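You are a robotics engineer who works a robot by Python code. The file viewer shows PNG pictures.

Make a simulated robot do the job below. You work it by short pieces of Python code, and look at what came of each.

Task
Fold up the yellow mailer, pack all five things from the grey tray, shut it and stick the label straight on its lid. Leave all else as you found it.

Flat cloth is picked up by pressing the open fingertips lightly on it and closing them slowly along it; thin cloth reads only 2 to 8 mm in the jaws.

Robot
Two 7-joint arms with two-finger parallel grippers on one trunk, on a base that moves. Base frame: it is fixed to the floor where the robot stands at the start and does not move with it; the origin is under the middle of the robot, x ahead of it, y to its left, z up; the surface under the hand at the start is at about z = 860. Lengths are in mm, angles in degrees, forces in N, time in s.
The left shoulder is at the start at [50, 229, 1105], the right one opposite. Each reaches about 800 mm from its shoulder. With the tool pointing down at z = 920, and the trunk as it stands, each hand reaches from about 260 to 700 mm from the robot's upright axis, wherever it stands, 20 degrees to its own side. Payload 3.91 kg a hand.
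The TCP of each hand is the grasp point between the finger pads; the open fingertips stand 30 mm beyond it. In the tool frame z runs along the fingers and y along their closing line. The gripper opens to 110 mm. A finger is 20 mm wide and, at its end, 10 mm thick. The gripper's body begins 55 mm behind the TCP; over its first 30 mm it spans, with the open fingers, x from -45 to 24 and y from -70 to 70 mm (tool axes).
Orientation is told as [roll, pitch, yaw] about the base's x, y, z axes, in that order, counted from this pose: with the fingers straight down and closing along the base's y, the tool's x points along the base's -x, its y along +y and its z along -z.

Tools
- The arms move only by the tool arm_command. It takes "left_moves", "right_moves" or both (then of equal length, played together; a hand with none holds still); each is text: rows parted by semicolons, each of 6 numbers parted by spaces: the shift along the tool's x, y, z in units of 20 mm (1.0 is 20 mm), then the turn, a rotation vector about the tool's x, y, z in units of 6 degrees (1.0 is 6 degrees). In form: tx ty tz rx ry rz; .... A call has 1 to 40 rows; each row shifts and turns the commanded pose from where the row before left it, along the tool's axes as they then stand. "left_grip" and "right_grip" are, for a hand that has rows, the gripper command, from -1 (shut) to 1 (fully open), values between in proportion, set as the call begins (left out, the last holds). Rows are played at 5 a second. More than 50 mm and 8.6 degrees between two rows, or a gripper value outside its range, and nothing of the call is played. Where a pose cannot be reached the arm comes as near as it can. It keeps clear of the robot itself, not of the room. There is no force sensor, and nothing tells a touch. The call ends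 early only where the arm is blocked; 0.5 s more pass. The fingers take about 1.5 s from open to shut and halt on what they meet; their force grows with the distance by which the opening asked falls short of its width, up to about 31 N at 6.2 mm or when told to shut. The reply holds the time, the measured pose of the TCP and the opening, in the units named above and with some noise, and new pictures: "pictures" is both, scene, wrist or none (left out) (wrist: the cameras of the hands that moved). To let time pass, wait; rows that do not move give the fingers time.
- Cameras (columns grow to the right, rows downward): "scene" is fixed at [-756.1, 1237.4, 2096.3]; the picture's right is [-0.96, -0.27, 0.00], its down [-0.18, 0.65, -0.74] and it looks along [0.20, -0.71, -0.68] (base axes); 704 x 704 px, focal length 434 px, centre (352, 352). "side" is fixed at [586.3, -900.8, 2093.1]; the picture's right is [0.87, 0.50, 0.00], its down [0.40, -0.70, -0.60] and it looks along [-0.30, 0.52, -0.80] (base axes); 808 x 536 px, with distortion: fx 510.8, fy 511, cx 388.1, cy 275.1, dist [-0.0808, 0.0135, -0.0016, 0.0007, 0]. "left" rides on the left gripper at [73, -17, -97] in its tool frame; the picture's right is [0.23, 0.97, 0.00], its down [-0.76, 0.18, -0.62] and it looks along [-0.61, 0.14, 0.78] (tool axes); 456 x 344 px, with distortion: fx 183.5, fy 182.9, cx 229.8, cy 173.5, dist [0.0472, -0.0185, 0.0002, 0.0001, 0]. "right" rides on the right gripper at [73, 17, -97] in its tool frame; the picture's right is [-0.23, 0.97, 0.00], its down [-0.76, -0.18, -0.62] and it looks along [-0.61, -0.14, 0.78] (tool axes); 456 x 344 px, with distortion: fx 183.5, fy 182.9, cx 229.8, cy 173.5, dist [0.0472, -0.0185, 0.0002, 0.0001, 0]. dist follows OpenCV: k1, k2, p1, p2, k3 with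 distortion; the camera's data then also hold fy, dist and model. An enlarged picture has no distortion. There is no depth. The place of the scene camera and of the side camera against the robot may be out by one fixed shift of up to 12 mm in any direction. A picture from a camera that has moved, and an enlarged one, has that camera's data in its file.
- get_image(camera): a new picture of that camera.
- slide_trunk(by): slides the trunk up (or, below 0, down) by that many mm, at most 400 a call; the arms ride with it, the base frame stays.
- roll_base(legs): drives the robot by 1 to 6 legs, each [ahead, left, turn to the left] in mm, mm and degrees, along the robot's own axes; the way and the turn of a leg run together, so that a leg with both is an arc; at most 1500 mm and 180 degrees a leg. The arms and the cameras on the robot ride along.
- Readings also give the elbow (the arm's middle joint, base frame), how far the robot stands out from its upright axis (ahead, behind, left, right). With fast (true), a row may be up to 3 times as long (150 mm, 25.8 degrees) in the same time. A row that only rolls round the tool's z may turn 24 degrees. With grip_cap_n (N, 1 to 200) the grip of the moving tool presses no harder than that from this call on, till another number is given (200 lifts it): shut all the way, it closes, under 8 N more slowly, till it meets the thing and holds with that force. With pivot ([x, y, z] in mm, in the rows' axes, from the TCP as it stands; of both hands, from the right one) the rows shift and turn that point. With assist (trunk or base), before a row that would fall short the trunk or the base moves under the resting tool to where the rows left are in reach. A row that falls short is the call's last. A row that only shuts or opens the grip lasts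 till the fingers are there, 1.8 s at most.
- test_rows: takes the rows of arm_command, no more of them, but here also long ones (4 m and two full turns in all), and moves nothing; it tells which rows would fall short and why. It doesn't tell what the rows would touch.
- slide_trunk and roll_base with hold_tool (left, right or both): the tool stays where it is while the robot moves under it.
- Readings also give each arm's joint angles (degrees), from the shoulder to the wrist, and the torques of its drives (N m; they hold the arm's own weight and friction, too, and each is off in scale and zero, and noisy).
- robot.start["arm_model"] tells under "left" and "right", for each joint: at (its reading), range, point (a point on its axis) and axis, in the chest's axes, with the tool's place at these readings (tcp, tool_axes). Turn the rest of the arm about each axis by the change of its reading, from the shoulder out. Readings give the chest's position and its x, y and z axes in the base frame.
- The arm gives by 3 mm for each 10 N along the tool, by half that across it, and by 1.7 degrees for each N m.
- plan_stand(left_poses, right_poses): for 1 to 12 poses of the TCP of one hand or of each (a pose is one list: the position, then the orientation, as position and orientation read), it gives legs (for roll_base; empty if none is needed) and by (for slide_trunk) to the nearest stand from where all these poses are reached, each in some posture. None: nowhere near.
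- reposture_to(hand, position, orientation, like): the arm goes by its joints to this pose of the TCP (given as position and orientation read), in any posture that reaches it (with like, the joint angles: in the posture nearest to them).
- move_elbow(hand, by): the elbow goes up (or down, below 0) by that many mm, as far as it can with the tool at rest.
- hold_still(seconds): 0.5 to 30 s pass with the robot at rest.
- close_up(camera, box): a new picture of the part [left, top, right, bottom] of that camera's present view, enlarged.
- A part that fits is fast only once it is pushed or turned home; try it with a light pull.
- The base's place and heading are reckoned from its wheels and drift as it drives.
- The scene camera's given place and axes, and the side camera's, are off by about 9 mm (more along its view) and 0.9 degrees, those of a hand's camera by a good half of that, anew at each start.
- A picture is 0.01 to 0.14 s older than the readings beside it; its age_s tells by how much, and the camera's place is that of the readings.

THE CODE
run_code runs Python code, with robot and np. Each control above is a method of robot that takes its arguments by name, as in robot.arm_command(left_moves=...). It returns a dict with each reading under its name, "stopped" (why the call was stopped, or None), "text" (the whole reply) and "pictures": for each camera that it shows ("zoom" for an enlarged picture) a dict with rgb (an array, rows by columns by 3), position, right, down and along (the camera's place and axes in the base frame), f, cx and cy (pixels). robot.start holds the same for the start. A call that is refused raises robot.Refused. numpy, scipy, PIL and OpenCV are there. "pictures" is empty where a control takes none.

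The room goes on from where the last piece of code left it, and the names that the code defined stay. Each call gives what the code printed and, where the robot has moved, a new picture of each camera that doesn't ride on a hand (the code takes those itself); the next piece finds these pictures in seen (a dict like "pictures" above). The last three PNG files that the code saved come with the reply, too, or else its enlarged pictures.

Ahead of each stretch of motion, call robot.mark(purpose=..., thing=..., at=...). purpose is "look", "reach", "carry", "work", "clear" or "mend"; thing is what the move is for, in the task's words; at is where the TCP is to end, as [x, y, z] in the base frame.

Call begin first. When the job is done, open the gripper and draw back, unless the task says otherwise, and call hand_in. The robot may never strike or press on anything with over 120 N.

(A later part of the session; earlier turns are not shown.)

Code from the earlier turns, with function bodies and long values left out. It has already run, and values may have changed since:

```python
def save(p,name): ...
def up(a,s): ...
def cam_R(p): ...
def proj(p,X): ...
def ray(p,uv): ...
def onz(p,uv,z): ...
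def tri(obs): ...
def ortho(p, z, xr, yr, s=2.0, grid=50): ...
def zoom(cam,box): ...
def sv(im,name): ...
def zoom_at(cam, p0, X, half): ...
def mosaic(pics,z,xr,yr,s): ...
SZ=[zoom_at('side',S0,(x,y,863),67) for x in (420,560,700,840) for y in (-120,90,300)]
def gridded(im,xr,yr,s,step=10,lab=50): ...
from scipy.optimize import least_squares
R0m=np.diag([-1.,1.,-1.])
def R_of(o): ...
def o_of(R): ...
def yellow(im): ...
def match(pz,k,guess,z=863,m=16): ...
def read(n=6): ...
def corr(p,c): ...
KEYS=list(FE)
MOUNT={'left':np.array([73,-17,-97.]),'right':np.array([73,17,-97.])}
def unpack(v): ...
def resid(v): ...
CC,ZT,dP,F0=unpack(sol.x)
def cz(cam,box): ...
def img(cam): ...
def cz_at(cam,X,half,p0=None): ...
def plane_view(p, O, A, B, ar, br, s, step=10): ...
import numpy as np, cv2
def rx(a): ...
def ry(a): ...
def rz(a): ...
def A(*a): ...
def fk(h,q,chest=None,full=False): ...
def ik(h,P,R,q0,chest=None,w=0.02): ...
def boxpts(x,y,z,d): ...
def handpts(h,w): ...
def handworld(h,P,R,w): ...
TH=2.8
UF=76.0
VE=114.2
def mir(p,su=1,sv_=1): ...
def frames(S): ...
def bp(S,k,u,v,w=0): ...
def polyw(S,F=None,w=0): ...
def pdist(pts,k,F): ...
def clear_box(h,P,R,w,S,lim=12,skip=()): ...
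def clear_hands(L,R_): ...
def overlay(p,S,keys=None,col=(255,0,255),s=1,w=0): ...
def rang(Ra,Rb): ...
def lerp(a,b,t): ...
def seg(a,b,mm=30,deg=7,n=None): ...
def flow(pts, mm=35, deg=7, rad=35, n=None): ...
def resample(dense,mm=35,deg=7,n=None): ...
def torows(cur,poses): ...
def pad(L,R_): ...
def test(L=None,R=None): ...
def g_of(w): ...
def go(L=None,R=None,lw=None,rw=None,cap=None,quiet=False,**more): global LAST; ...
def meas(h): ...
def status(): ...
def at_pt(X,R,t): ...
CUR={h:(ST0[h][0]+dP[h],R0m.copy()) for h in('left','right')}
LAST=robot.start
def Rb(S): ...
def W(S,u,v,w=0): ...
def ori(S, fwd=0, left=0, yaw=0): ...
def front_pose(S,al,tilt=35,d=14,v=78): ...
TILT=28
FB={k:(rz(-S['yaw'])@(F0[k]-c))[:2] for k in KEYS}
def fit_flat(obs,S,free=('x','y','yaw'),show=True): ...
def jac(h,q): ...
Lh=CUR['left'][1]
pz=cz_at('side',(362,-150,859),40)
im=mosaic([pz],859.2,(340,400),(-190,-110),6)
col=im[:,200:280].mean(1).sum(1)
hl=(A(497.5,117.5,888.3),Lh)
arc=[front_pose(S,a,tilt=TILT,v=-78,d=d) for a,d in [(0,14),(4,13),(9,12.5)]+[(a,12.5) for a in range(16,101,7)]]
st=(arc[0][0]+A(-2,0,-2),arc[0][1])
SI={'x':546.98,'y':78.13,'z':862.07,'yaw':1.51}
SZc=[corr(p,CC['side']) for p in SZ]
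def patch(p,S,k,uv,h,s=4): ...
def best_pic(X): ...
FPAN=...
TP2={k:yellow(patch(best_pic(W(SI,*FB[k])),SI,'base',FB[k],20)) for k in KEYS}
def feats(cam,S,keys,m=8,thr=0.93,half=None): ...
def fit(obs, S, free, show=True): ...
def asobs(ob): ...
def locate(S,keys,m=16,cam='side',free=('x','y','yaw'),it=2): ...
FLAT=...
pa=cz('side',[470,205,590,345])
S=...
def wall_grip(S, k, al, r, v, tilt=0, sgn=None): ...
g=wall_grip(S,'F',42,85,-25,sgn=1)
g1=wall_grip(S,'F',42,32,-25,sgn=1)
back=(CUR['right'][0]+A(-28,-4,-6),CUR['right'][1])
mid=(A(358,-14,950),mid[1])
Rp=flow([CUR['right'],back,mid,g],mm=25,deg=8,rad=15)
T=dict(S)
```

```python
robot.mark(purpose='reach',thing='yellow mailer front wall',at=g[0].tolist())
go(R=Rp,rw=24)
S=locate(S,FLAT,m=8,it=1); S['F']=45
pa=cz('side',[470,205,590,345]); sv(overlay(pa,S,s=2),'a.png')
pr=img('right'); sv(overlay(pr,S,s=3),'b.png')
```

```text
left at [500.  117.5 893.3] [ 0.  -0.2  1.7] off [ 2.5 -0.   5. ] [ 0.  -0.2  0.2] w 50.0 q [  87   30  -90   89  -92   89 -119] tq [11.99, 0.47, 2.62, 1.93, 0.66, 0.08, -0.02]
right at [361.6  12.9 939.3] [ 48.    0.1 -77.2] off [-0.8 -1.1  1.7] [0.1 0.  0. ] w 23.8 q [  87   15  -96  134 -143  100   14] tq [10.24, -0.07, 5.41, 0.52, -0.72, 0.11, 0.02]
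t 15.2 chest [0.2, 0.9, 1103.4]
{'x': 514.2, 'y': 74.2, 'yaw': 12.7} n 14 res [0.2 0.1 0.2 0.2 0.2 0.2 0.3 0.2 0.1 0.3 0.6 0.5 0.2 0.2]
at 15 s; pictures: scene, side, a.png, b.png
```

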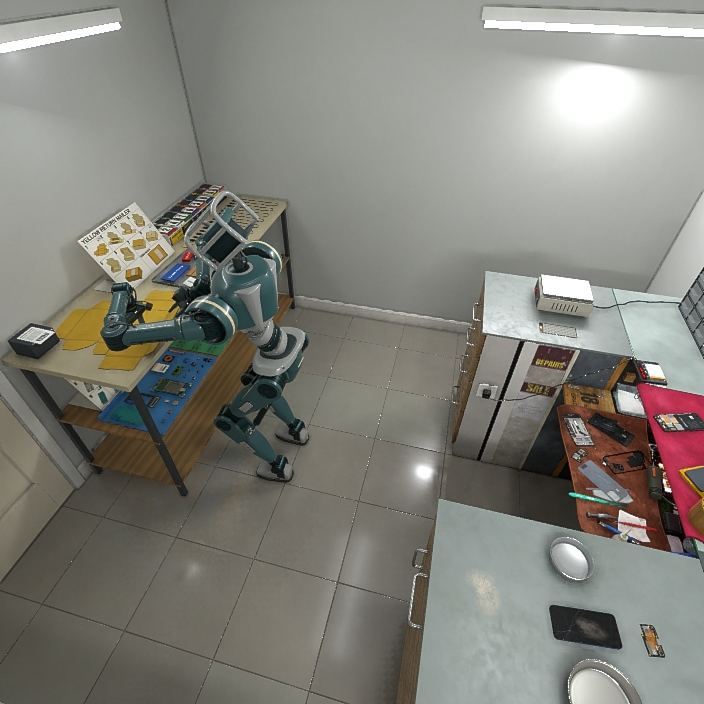

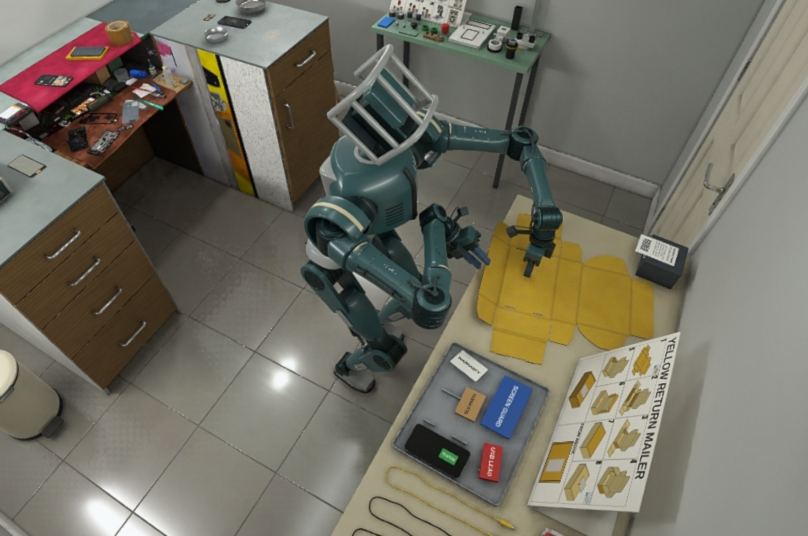

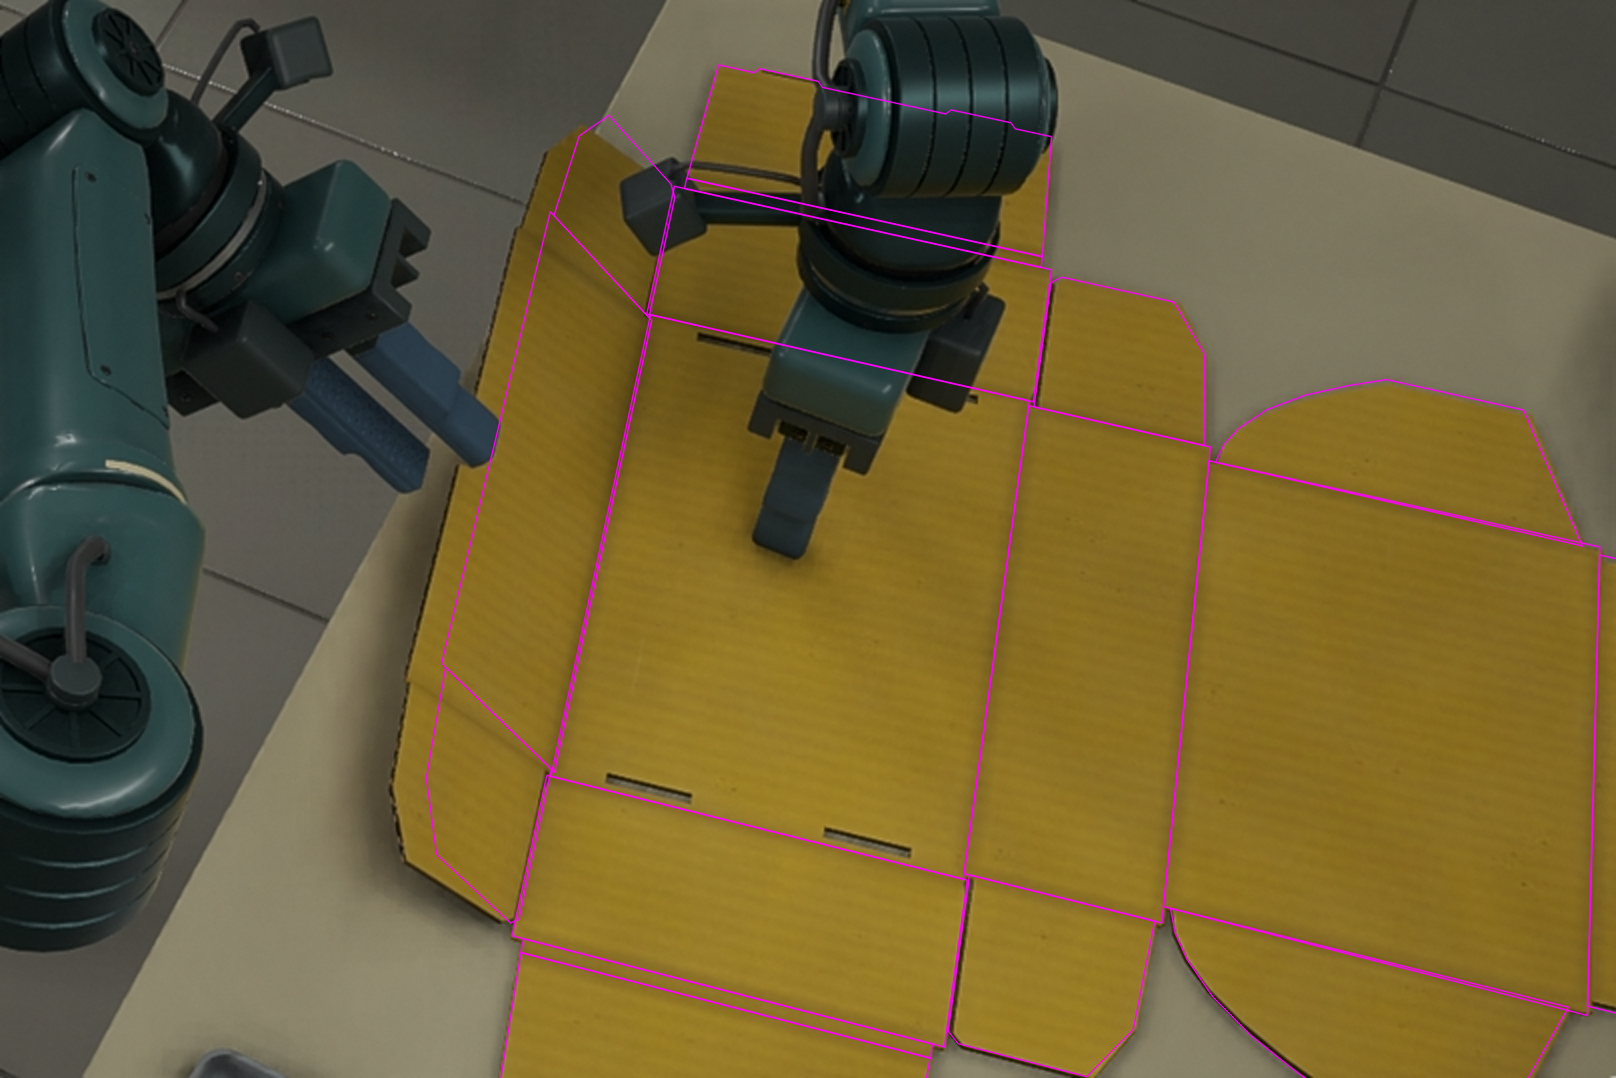

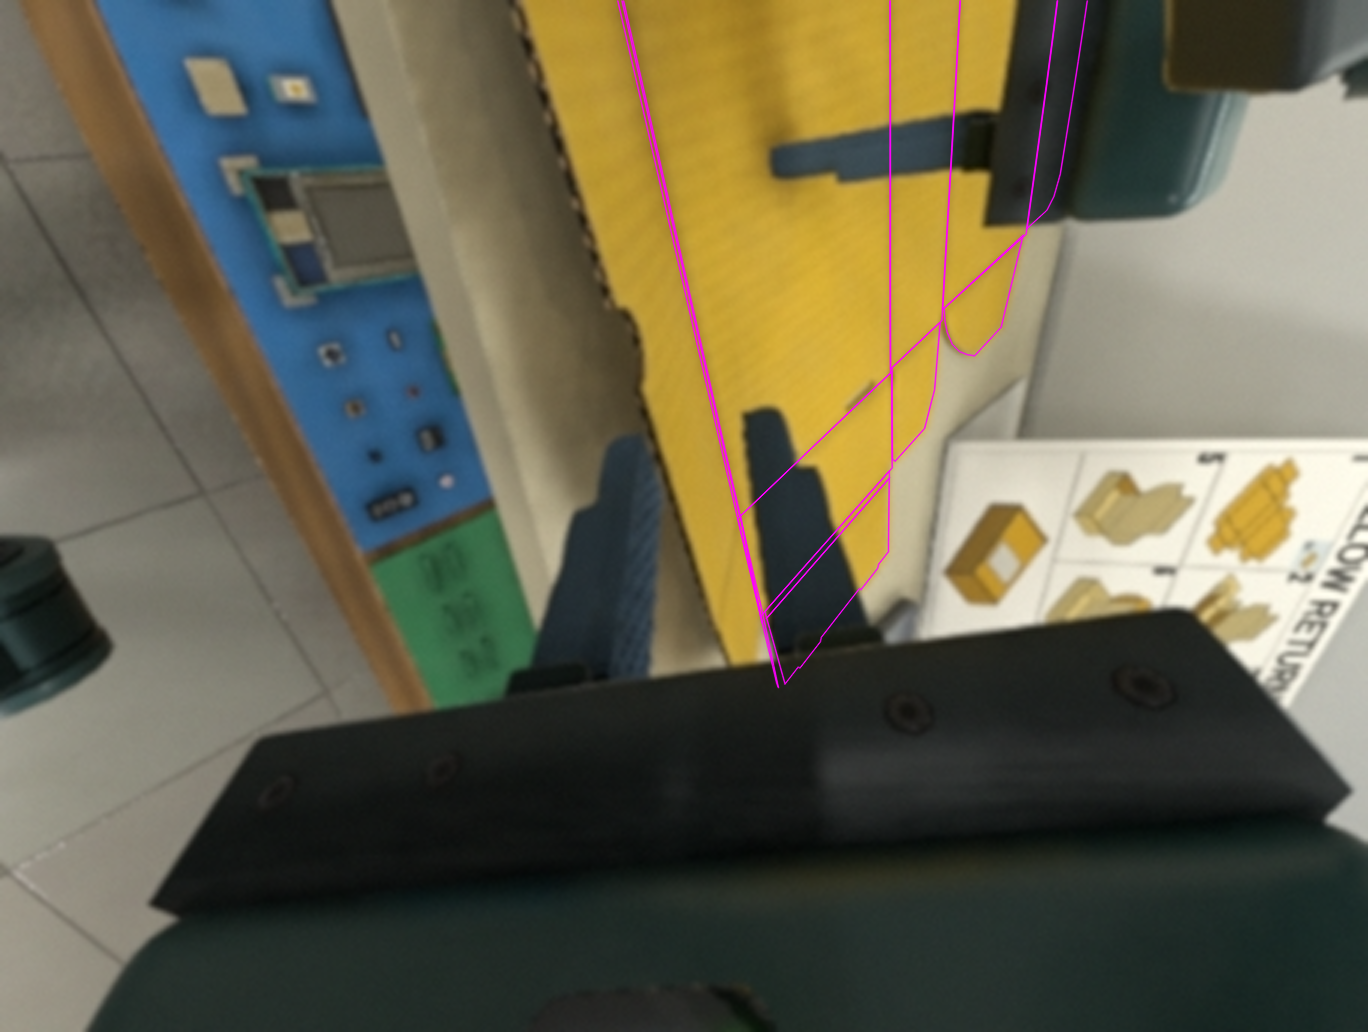

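```python
S=fit([(pa,'eFR',(-127,-186.2,0),A(405,860)/2),(pa,'eFL',(-127,186.2,0),A(581,126)/2),(pa,'F',(-147,-VE,0),A(408,681)/2),(pa,'F',(-147,VE,0),A(517,228)/2)],S,('F',))
def margins(h,poses,q0=None,chest=None,verbose=False):
    rg=np.array(robot.start['arm_model'][h]['range']); q=np.array(q0 if q0 is not None else LAST[h+'_joint angles'],float); out=[]
    for p in poses:
        q,e=ik(h,*p,q,chest); m=np.minimum(q-rg[:,0],rg[:,1]-q); out.append((round(e,1),int(m.argmin())+1,int(m.min())))
        if verbose: print(q.round(),round(e,1))
    return out,q
S2=dict(S); S2.update(x=468,y=58,yaw=27)
def Smix(Sa,Sb,t):
    return {k:Sa.get(k,0)+(Sb.get(k,0)-Sa.get(k,0))*t for k in set(Sa)|set(Sb)}
for tl in (0,20,35):
    ps=[wall_grip(Smix(S,S2,min(1,max(0,(a-45)/60))),'F',a,33,-15,tilt=tl,sgn=1) for a in range(45,136,10)]
    print(tl,margins('right',ps)[0], clear_box('right',*ps[0],3,dict(S,F=45),lim=10,skip=('F',)),clear_box('right',*ps[-1],3,dict(S2,F=135),lim=10,skip=('F',)), 'low',min(v[:,2].min() for v in handworld('right',*ps[0],3).values()))
def pgrip(S,k,uv,ang,sgn=1):
    # fingers straddle panel k, tips at flat point uv, pointing along flat direction ang (deg from +u toward +v)
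    R,t=frames(S)[k]; tip=R@A(uv[0],uv[1],-TH/2)+t
    z=R@A(np.cos(np.radians(ang)),np.sin(np.radians(ang)),0); y=R[:,2]*sgn
    return at_pt(tip,np.stack([np.cross(y,z),y,z],1),(0,0,30))
for sg in (1,-1):
    p=pgrip(dict(S2,z=957),'eBL',(121,135),-120,sg); print(sg,p[0],p[1][:,0])
ps=[pgrip(dict(S2,z=862+95*max(0,1-(a+8)/80),B=a),'eBL',(121,135),-120,-1) for a in range(-8,136,13)]
for q0 in ([60,40,-60,60,0,80,0],[60,40,-60,60,-90,80,90],[60,40,-60,60,90,-80,-90]):
    print(margins('left',ps,q0,verbose=False))
```

```text
{'F': 30.5} n 4 res [2.3 1.8 1.5 0.3]
0 [(np.float64(0.0), 5, 19), (np.float64(0.0), 4, 23), (np.float64(0.0), 6, 27), (np.float64(0.0), 6, 25), (np.float64(0.0), 6, 21), (np.float64(0.0), 6, 16), (np.float64(0.0), 6, 9), (np.float64(0.0), 6, 2), (np.float64(0.0), 6, 1), (np.float64(9.1), 6, 1)] [] [] low 875.8748848039934
20 [(np.float64(0.0), 6, 3), (np.float64(0.0), 6, 5), (np.float64(0.0), 6, 6), (np.float64(0.0), 6, 5), (np.float64(0.0), 6, 3), (np.float64(0.0), 6, 1), (np.float64(0.0), 6, 1), (np.float64(0.0), 6, 1), (np.float64(0.0), 6, 1), (np.float64(24.8), 6, 1)] [] [] low 873.4564371775136
35 [(np.float64(0.0), 6, 1), (np.float64(0.0), 6, 3), (np.float64(0.0), 6, 3), (np.float64(0.0), 6, 3), (np.float64(0.0), 6, 2), (np.float64(0.0), 6, 1), (np.float64(0.0), 6, 1), (np.float64(0.0), 6, 1), (np.float64(14.9), 6, 1), (np.float64(38.8), 2, 1)] [('cam', 'eFL', 4.3)] [('f+', 'base', 9.7), ('cam', 'eFL', 4.3)] low 871.819086927267
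1 [516.09 263.18 955.6 ] [ 1.   -0.05  0.  ]
-1 [516.09 263.18 955.6 ] [-1.    0.05  0.  ]
([(np.float64(0.0), 7, 8), (np.float64(0.0), 7, 17), (np.float64(0.0), 7, 25), (np.float64(0.0), 7, 33), (np.float64(0.0), 7, 40), (np.float64(0.0), 7, 46), (np.float64(0.0), 4, 46), (np.float64(0.0), 4, 38), (np.float64(0.0), 4, 29), (np.float64(0.0), 4, 22), (np.float64(0.1), 4, 17), (np.float64(0.1), 7, 1)], array([  12.56,   80.64,  -38.74,  130.19, -152.54,    9.7 ,  171.  ]))
([(np.float64(0.0), 7, 1), (np.float64(0.0), 7, 9), (np.float64(0.0), 7, 17), (np.float64(0.0), 7, 25), (np.float64(0.0), 7, 32), (np.float64(0.0), 7, 39), (np.float64(0.0), 7, 46), (np.float64(0.0), 4, 38), (np.float64(0.0), 4, 29), (np.float64(0.0), 4, 22), (np.float64(0.1), 4, 17), (np.float64(0.1), 7, 8)], array([   7.53,   79.45,  -33.05,  130.19, -145.91,   10.47,  163.6 ]))
([(np.float64(0.0), 5, 5), (np.float64(0.0), 5, 11), (np.float64(0.0), 5, 16), (np.float64(0.0), 5, 22), (np.float64(0.0), 5, 26), (np.float64(0.0), 5, 31), (np.float64(0.0), 5, 36), (np.float64(0.0), 4, 38), (np.float64(0.0), 4, 29), (np.float64(0.0), 4, 22), (np.float64(0.0), 4, 17), (np.float64(0.0), 4, 13)], array([ -2.97,  74.77, -20.22, 130.17,  50.11, -14.06, -35.14]))
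at 15 s; pictures: none, as the robot has not moved
```

```python
def mstr(o): return ' '.join('%.0f/j%d:%d'%x for x in o[0])+' | '+str(o[1].round())
for tl in (-15,-30):
    ps=[wall_grip(Smix(S,S2,min(1,max(0,(a-45)/60))),'F',a,33,-10,tilt=tl,sgn=1) for a in range(45,136,10)]
    print(tl,mstr(margins('right',ps)), clear_box('right',*ps[0],3,dict(S,F=45),lim=10,skip=('F',)),clear_box('right',*ps[-1],3,dict(S2,F=135),lim=10,skip=('F',)), 'low',min(v[:,2].min() for v in handworld('right',*ps[0],24).values()))
    ps=[wall_grip(dict(S2,z=957),'F',a,33,-10,tilt=tl,sgn=1) for a in (90,70,50)]; print('  air',mstr(margins('right',ps)))
def zb(a): return 862+95*max(0,1-(a+8)/80)
ps=[pgrip(dict(S2,z=zb(a),B=a),'eBL',(121,135),-120,1) for a in range(-8,136,13)]
for q0 in ([60,40,-60,60,0,80,0],[60,40,-60,60,-90,80,90],[80,40,-80,80,-90,80,-100]):
    print(mstr(margins('left',ps[:1],q0)),mstr(margins('left',ps,q0)))
for a,p in zip(range(-8,136,13),ps): print(a,clear_box('left',*p,3,dict(S2,z=zb(a),B=a,F=80),lim=15,skip=('eBL',)),round(min(v[:,2].min() for v in handworld('left',*p,3).values())))
```

```text
-15 0/j5:15 0/j4:19 0/j4:25 0/j4:33 0/j6:36 0/j6:29 0/j6:21 0/j6:12 0/j6:3 0/j6:1 | [  93.  -18. -138.   27.  -19.  114.  -73.] [] [] low 866.6201365826125
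  air 0/j6:9 0/j6:19 0/j4:9 | [  68.   32.  -59.  135. -121.   85.  -31.]
-30 0/j5:14 0/j4:20 0/j4:26 0/j4:33 0/j4:42 0/j6:42 0/j6:32 0/j6:22 0/j6:13 0/j6:1 | [ 82.  -4. -92.  36. -50. 113. -58.] [] [] low 864.914729695602
  air 0/j6:15 0/j6:26 0/j4:12 | [  56.   36.  -48.  131. -110.   75.  -48.]
0/j6:26 | [ 58.  51. -66.  59. -12.  88.  -5.] 0/j6:26 0/j6:28 0/j6:32 0/j6:37 0/j6:45 0/j6:53 0/j4:46 0/j4:38 0/j4:29 0/j4:22 0/j4:17 0/j4:13 | [   2.   78.  -27.  130. -139.   12.  -25.]
0/j6:15 | [ 39.  35. -13.  59. -50. 100.  14.] 0/j6:15 0/j6:15 0/j6:16 0/j6:19 0/j6:24 0/j6:29 0/j6:34 0/j4:38 0/j4:29 0/j4:22 0/j4:17 0/j4:13 | [ -11.   40.    5.  130. -112.   47.  -72.]
0/j6:26 | [ 60.  52. -71.  59.  -8.  88.  -7.] 0/j6:26 0/j6:28 0/j6:33 0/j6:38 0/j6:46 0/j6:54 0/j4:46 0/j4:38 0/j4:29 0/j4:22 0/j4:17 0/j4:13 | [   5.   79.  -30.  130. -142.   11.  -21.]
-8 [] 876
5 [] 884
18 [] 886
31 [] 891
44 [] 896
57 [] 901
70 [] 893
83 [] 895
96 [] 896
109 [] 891
122 [] 884
135 [('body', 'iL', 1.9)] 864
at 15 s; pictures: none, as the robot has not moved
```

```python
TL=-25
ap=[CUR['right'],wall_grip(S,'F',36,79,-30,TL,1),wall_grip(S,'F',37,62,-22,TL,1),wall_grip(S,'F',47,35,-10,TL,1)]
Rp=flow(ap,mm=14,deg=7,rad=8)
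for p in Rp: print(p[0].round(),clear_box('right',*p,24,S,lim=4),round(min(v[:,2].min() for v in handworld('right',*p,24).values()),1),round(clear_hands((*CUR['left'],50),(*p,24))))
robot.mark(purpose='reach',thing='yellow mailer front wall',at=Rp[-1][0].tolist())
go(R=Rp,quiet=True)
go(R=[Rp[-1]],rw=0)
S['F']=47
S=locate(S,FLAT,m=8,it=1)
pa=cz('side',[470,205,590,345]); sv(overlay(pa,S,s=1.5),'a.png')
pr=img('right'); sv(overlay(pr,S,s=2),'b.png')
```

```text
[363.   9. 934.] [] 896.9 63
[364.   5. 930.] [] 892.9 68
[365.   1. 926.] [] 889.0 71
[372.   3. 919.] [('f-', 'F', 3.2)] 882.3 72
[382.  11. 913.] [('f-', 'F', 1.3)] 876.5 69
[393.  18. 910.] [('f-', 'F', -1.4)] 872.2 63
[404.  26. 906.] [('f-', 'F', -1.4)] 868.2 54
left at [500.  117.6 893.3] [ 0.  -0.2  1.7] off [2.5 0.1 5. ] [ 0.  -0.2  0.2] w 50.0 q [  87   30  -90   89  -92   89 -119] tq [12.44, -0.1, 2.9, 2.24, 0.63, 0.24, 0.07]
right at [401.8  25.4 907.3] [ 45.7  18.1 -59.7] off [-1.8 -0.7  1.1] [0.  0.1 0. ] w 3.0 q [  82   32  -97  128 -144   57   -2] tq [11.1, -0.15, 6.71, 0.27, -1.08, -0.29, 0.05]
t 17.9 chest [-0.7, -0.6, 1102.4]
{'x': 514.1, 'y': 74.2, 'yaw': 12.7} n 14 res [0.  0.  0.2 0.3 0.3 0.2 0.3 0.4 0.2 0.2 0.5 0.5 0.2 0.3]
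at 18 s; pictures: scene, side, a.png, b.png
```

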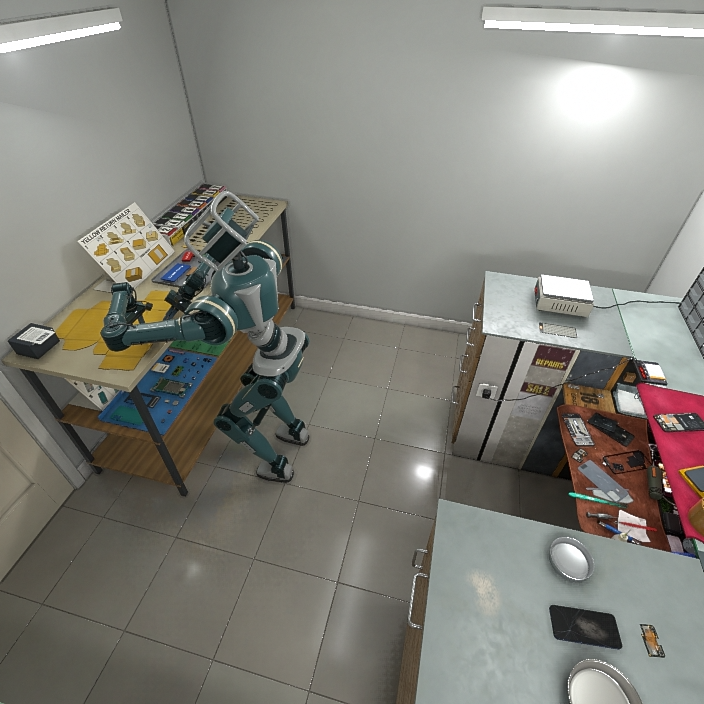

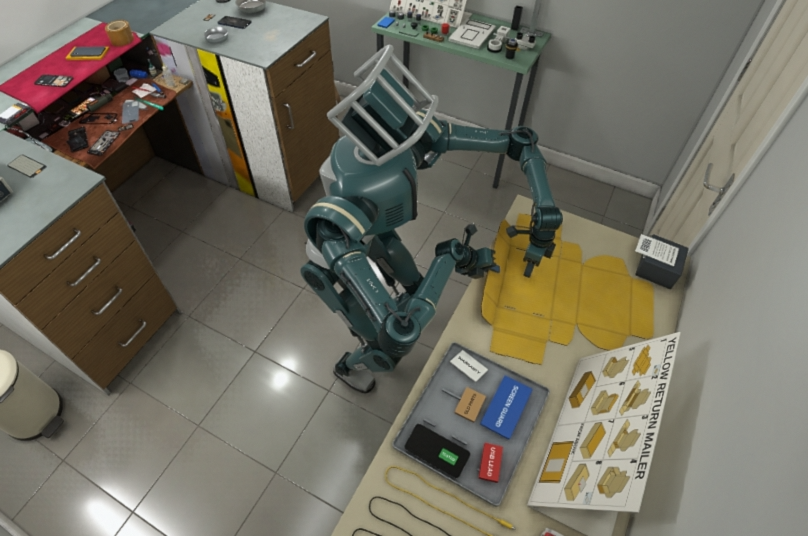

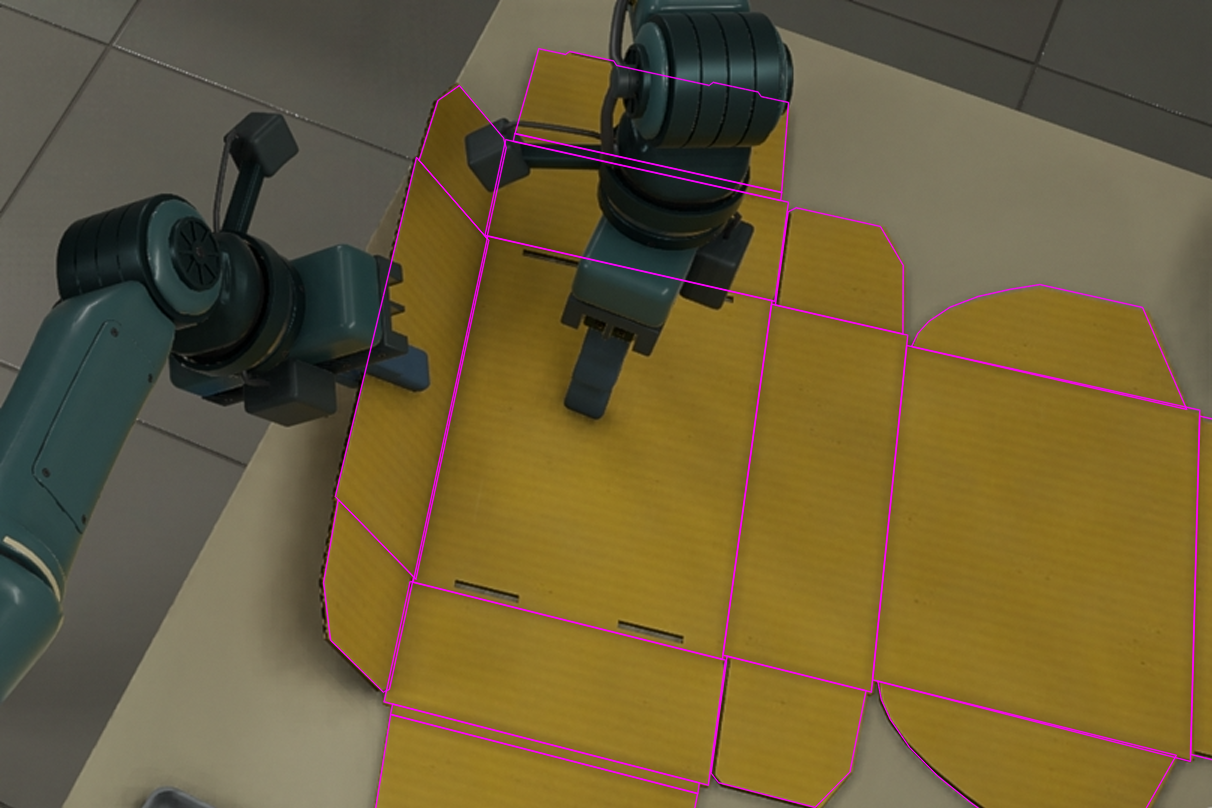

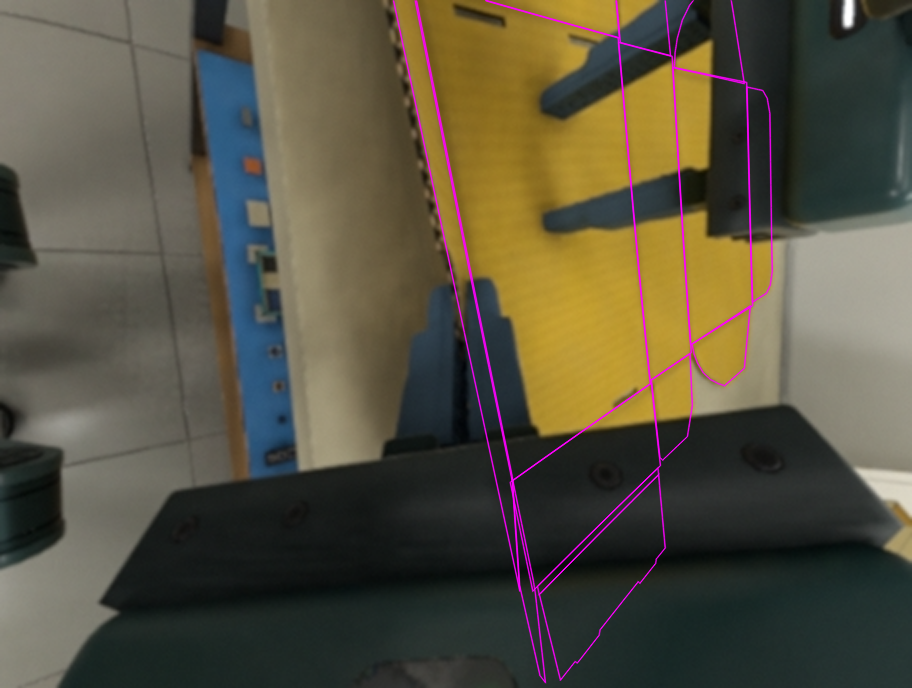

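```python
def sm(t): t=np.clip(t,0,1); return t*t*(3-2*t)
OBST={'dispenser':((786,900),(250,375),(859,955)),'label':((755,800),(270,355),(935,955)),'tray':((402,686),(-562,-229),(859,884)),'sign':((722,900),(-520,-98),(859,1130))}
def obst(pts,lim=15):
    out=[]
    for n,b in OBST.items():
        lo=A(*[x[0] for x in b]); hi=A(*[x[1] for x in b]); d=np.linalg.norm(np.maximum(0,np.maximum(lo-pts,pts-hi)),axis=1).min()
        if d<lim: out.append((n,round(float(d))))
    return out
def boxedge(S):
    return np.vstack([np.linspace(a,b,12) for pl in polyw(S).values() for a,b in zip(pl,np.roll(pl,-1,0))])
def allpts(h,p,w): return np.vstack(list(handworld(h,*p,w).values()))
def check(Lp,Rp,Ss,lw,rw,lskip=(),rskip=(),lim=6):
    Lp,Rp=pad(Lp or [CUR['left']],Rp or [CUR['right']])
    if isinstance(Ss,dict): Ss=[Ss]
    Ss=list(Ss)+[Ss[-1]]*(len(Lp)-len(Ss))
    for i,(l,r,s) in enumerate(zip(Lp,Rp,Ss)):
        msg=[]
        for h,p,w,sk in (('left',l,lw,lskip),('right',r,rw,rskip)):
            cb=clear_box(h,*p,w,s,lim=lim,skip=sk); pts=allpts(h,p,w); ob=obst(pts)
            on=pts[(pts[:,0]>360-0.027*(pts[:,1]-78)-4)&(pts[:,1]<412)]
            if len(on) and on[:,2].min()<859.3+lim and not('table' in sk): ob.append(('table',round(on[:,2].min()-859.3,1)))
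            if cb or ob: msg.append((h[0],cb,ob))
        d=clear_hands((*l,lw),(*r,rw)); ob=obst(boxedge(s),10)
        if d<25: msg.append(('hands',round(d)))
        if ob: msg.append(('box',ob))
        if msg: print(i,msg)
S2=dict(S); S2.update(x=468,y=60,yaw=26)
als=[47,47,47,50]+list(np.linspace(57,130,11))+[130,130]+list(np.linspace(123,88,6))
Ss=[]
for i,a in enumerate(als):
    s=dict(S); t=sm((i-3)/8); s['x']+=(S2['x']-S['x'])*t; t2=sm((i-5)/9); s['y']+=(S2['y']-S['y'])*t2; s['yaw']+=(S2['yaw']-S['yaw'])*t2; s['z']+=1.5*sm((i-2)/4); s['F']=a; Ss.append(s)
Rp=[wall_grip(s,'F',s['F'],35,-10,TL,1) for s in Ss]
eg=pgrip(dict(S2,z=957,B=-8),'eBL',(121,135),-120,1); sb=(eg[0]-eg[1][:,2]*95,eg[1]); print(sb[0])
def Rl(t): return sb[1]@(rx(-90)@rz(180)@R0m).T@rx(-90*t)@rz(180*t)@R0m if False else lerp((0,np.eye(3)),(0,sb[1]@(rx(-90)@rz(180)@R0m).T),t)[1]@rx(-90*t)@rz(1.5+178.5*t)@R0m
pos=flow([(p,np.eye(3)) for p in (CUR['left'][0],CUR['left'][0]+A(0,5,40),A(510,300,985),sb[0])],mm=2,rad=50)
N=27; tt=np.linspace(0,1,N+1)[1:]
Lp=[(pos[min(len(pos)-1,int(len(pos)*(1-(1-t)**2)))][0],Rl(t)) for t in tt]; Lp[-1]=sb
print(max(rang(a[1],b[1]) for a,b in zip([CUR['left']]+Lp,Lp)))
check(Lp,Rp,Ss,60,3,rskip=('F',))
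test(Lp,Rp)
sv(np.zeros((8,8,3)),'a.png')
```

```text
[525.35 358.62 940.64]
7.696993386356107
0 [('box', [('dispenser', 0)])]
1 [('box', [('dispenser', 0)])]
2 [('box', [('dispenser', 0)])]
3 [('box', [('dispenser', 0)])]
4 [('box', [('dispenser', 0)])]
5 [('box', [('dispenser', 0)])]
6 [('box', [('dispenser', 0)])]
7 [('box', [('dispenser', 0)])]
8 [('box', [('dispenser', 0)])]
9 [('box', [('dispenser', 0)])]
10 [('box', [('dispenser', 2)])]
11 [('box', [('dispenser', 6)])]
12 [('box', [('dispenser', 7)])]
13 [('box', [('dispenser', 9)])]
every row is in reach
at 18 s; pictures: scene, side, a.png
```

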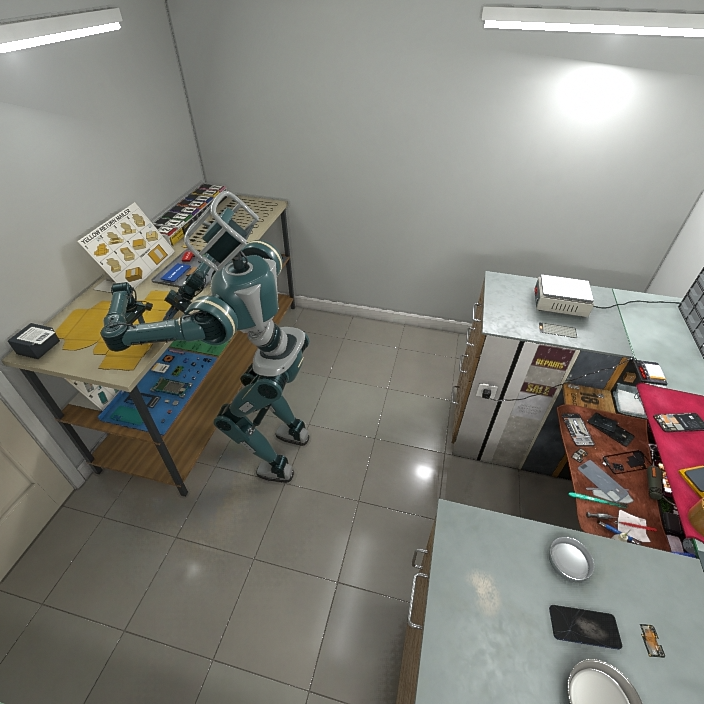

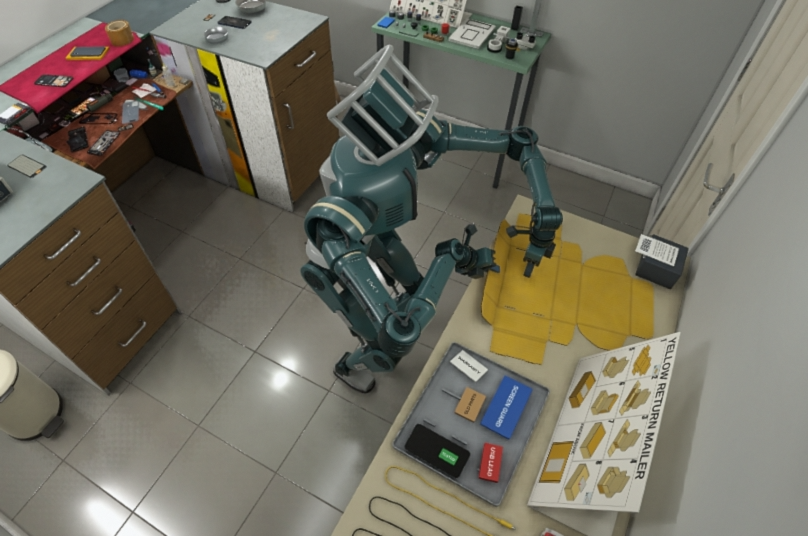

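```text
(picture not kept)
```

```python
S2=dict(S); S2.update(x=456,y=60,yaw=26)
als=[47,47,47,50]+list(np.linspace(57,130,11))+[130,130]+list(np.linspace(123,88,6))
Ss=[]
for i,a in enumerate(als):
    s=dict(S); t=sm((i-2)/7); s['x']+=(S2['x']-S['x'])*t; s['y']+=(S2['y']-S['y'])*sm((i-2)/4); t2=sm((i-7)/8); s['yaw']+=(S2['yaw']-S['yaw'])*t2; s['z']+=1.0*sm((i-2)/4); s['F']=a; Ss.append(s)
Rp=[wall_grip(s,'F',s['F'],35,-10,TL,1) for s in Ss]
eg=pgrip(dict(S2,z=957,B=-8),'eBL',(121,135),-120,1); sb=(eg[0]-eg[1][:,2]*95,eg[1])
pos=flow([(p,np.eye(3)) for p in (CUR['left'][0],CUR['left'][0]+A(0,5,40),A(505,300,985),sb[0])],mm=2,rad=50)
Lp=[(pos[min(len(pos)-1,int(len(pos)*(1-(1-t)**2)))][0],Rl(t)) for t in tt]; Lp[-1]=sb
print(max(rang(a[1],b[1]) for a,b in zip([CUR['right']]+Rp,Rp)))
check(Lp,Rp,Ss,60,3,rskip=('F',))
r=test(Lp,Rp)
if 'every row' in r['text']:
    robot.mark(purpose='work',thing='yellow mailer front wall',at=Rp[-1][0].tolist())
    go(Lp,Rp,lw=60)
    S=locate(dict(S2,F=88),FLAT,m=12)
    pa=cz('side',[430,180,680,380]); sv(overlay(pa,S,s=2),'a.png')
    sv(np.hstack([overlay(img('left'),S,s=2),overlay(img('right'),S,s=2)]),'b.png')
```

```text
7.698874463497321
0 [('box', [('dispenser', 0)])]
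1 [('box', [('dispenser', 0)])]
2 [('box', [('dispenser', 0)])]
3 [('box', [('dispenser', 2)])]
4 [('box', [('dispenser', 6)])]
every row is in reach
left at [514.2 358.2 941.7] [ 94.2  -7.1 175.7] off [ 0.8 -0.4  1.1] [-0.2  0.2 -0. ] w 60.1 q [ 65  46 -76  30  -7 112  -9] tq [15.21, 4.23, 3.25, 1.45, 1.28, 0.53, 0.1]
right at [395.3   3.1 925.5] [  2.4  25.1 -63. ] off [-0.4 -2.2  1.7] [ 0.2 -0.1 -0. ] w 3.0 q [ 89  28 -90 104 -76  70 -43] tq [11.29, -0.78, 5.66, -0.51, 0.11, -0.15, 0.06]
t 23.7 chest [0.2, -1.4, 1105.3]
{'x': 456.7, 'y': 59.0, 'yaw': 26.1} n 16 res [0.  0.  0.2 0.3 0.3 0.5 0.3 0.5 0.4 0.  0.3 0.3 0.6 0.5 0.  0.2]
at 24 s; pictures: scene, side, a.png, b.png
```

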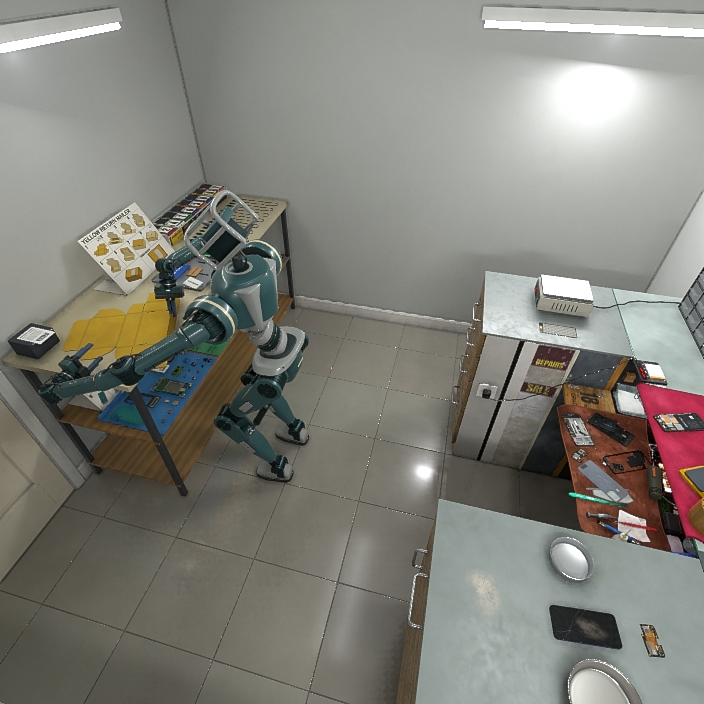

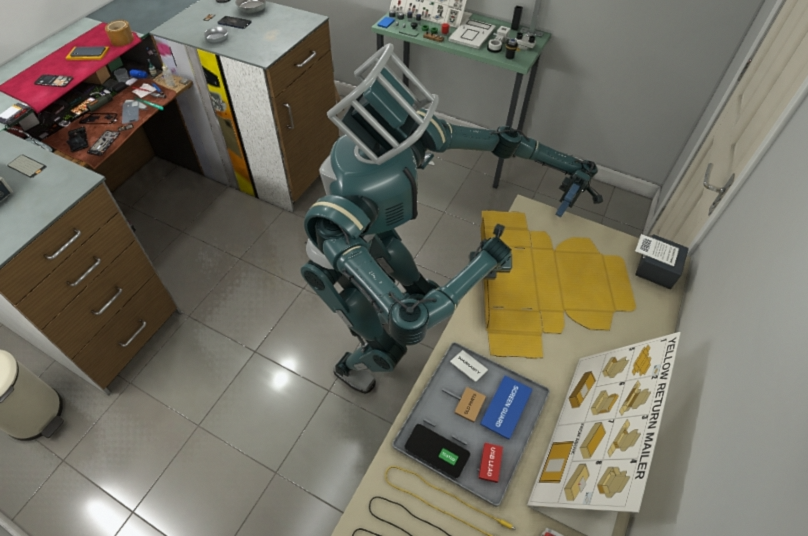

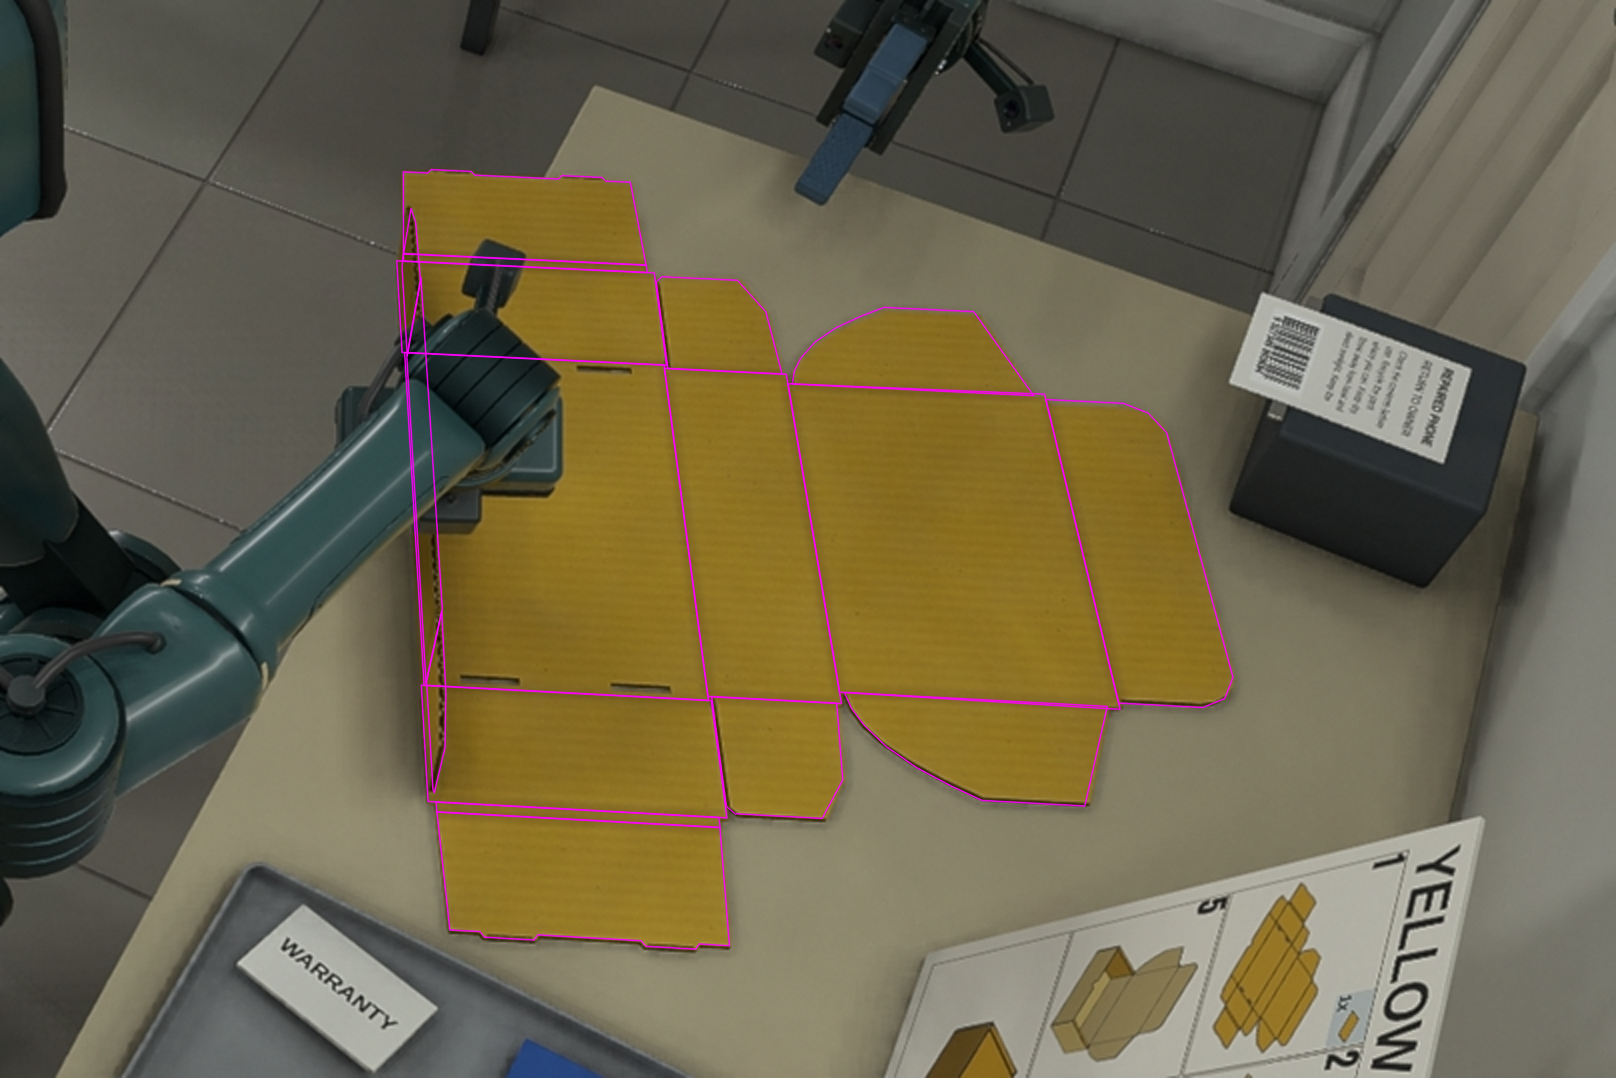

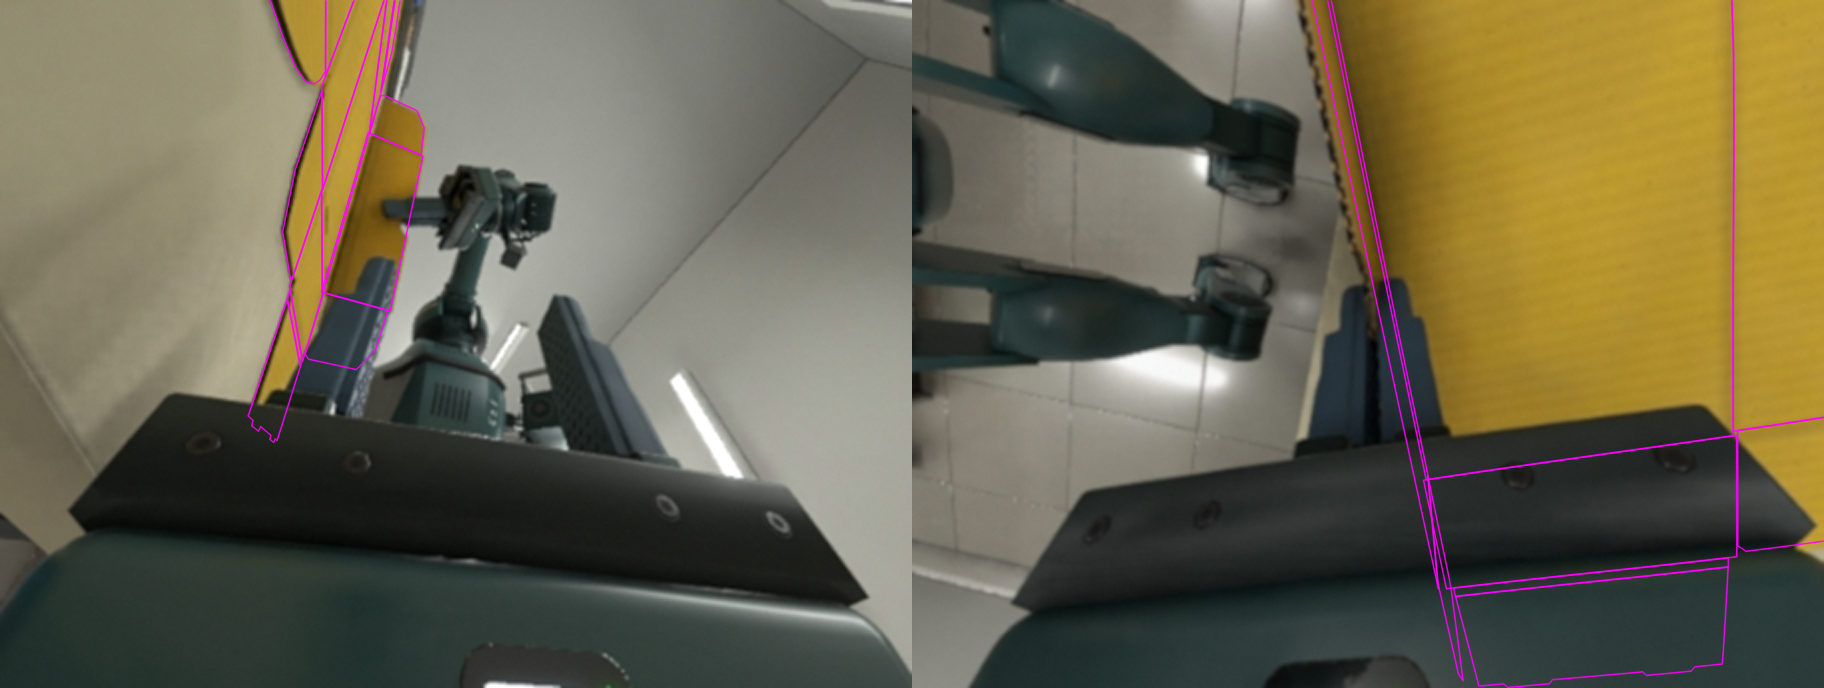

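```python
GR0=dict(S2,z=S2['z']+1.0)   # pose that the right grip is reckoned from
def rgrip(S,al): return wall_grip(S,'F',al,35,-10,TL,1)
Rp=[rgrip(dict(GR0,z=GR0['z']+90*sm(t)),88-20*min(1,t*1.5)) for t in np.linspace(0,1,9)[1:]]
robot.mark(purpose='carry',thing='yellow mailer',at=Rp[-1][0].tolist())
go(R=Rp)
SA=dict(S,z=953,F=68,B=-8)
pa=cz('side',[430,160,680,360]); sv(overlay(pa,SA,s=2),'a.png')
pb=cz('scene',[30,250,210,380]); sv(overlay(pb,SA,s=2),'b.png')
pl=img('left'); sv(overlay(pl,SA,s=3),'c.png')
```

```text
left at [514.3 358.2 941.5] [ 94.1  -7.  175.8] off [ 0.9 -0.4  0.9] [-0.1  0.1  0.1] w 60.1 q [ 65  46 -76  30  -7 112  -9] tq [15.61, 4.97, 2.82, 2.19, 1.2, 0.4, -0.01]
right at [ 376.9   -5.3 1009. ] [ 23.9  23.3 -53.9] off [ 0.2 -1.4 -0.3] [0.1 0.2 0.2] w 3.0 q [ 96  37 -83 121 -85  64 -36] tq [11.33, -0.86, 6.44, -1.4, -0.12, -0.66, 0.07]
t 25.6 chest [0.4, -1.3, 1105.3]
at 26 s; pictures: scene, side, a.png, b.png, c.png
```

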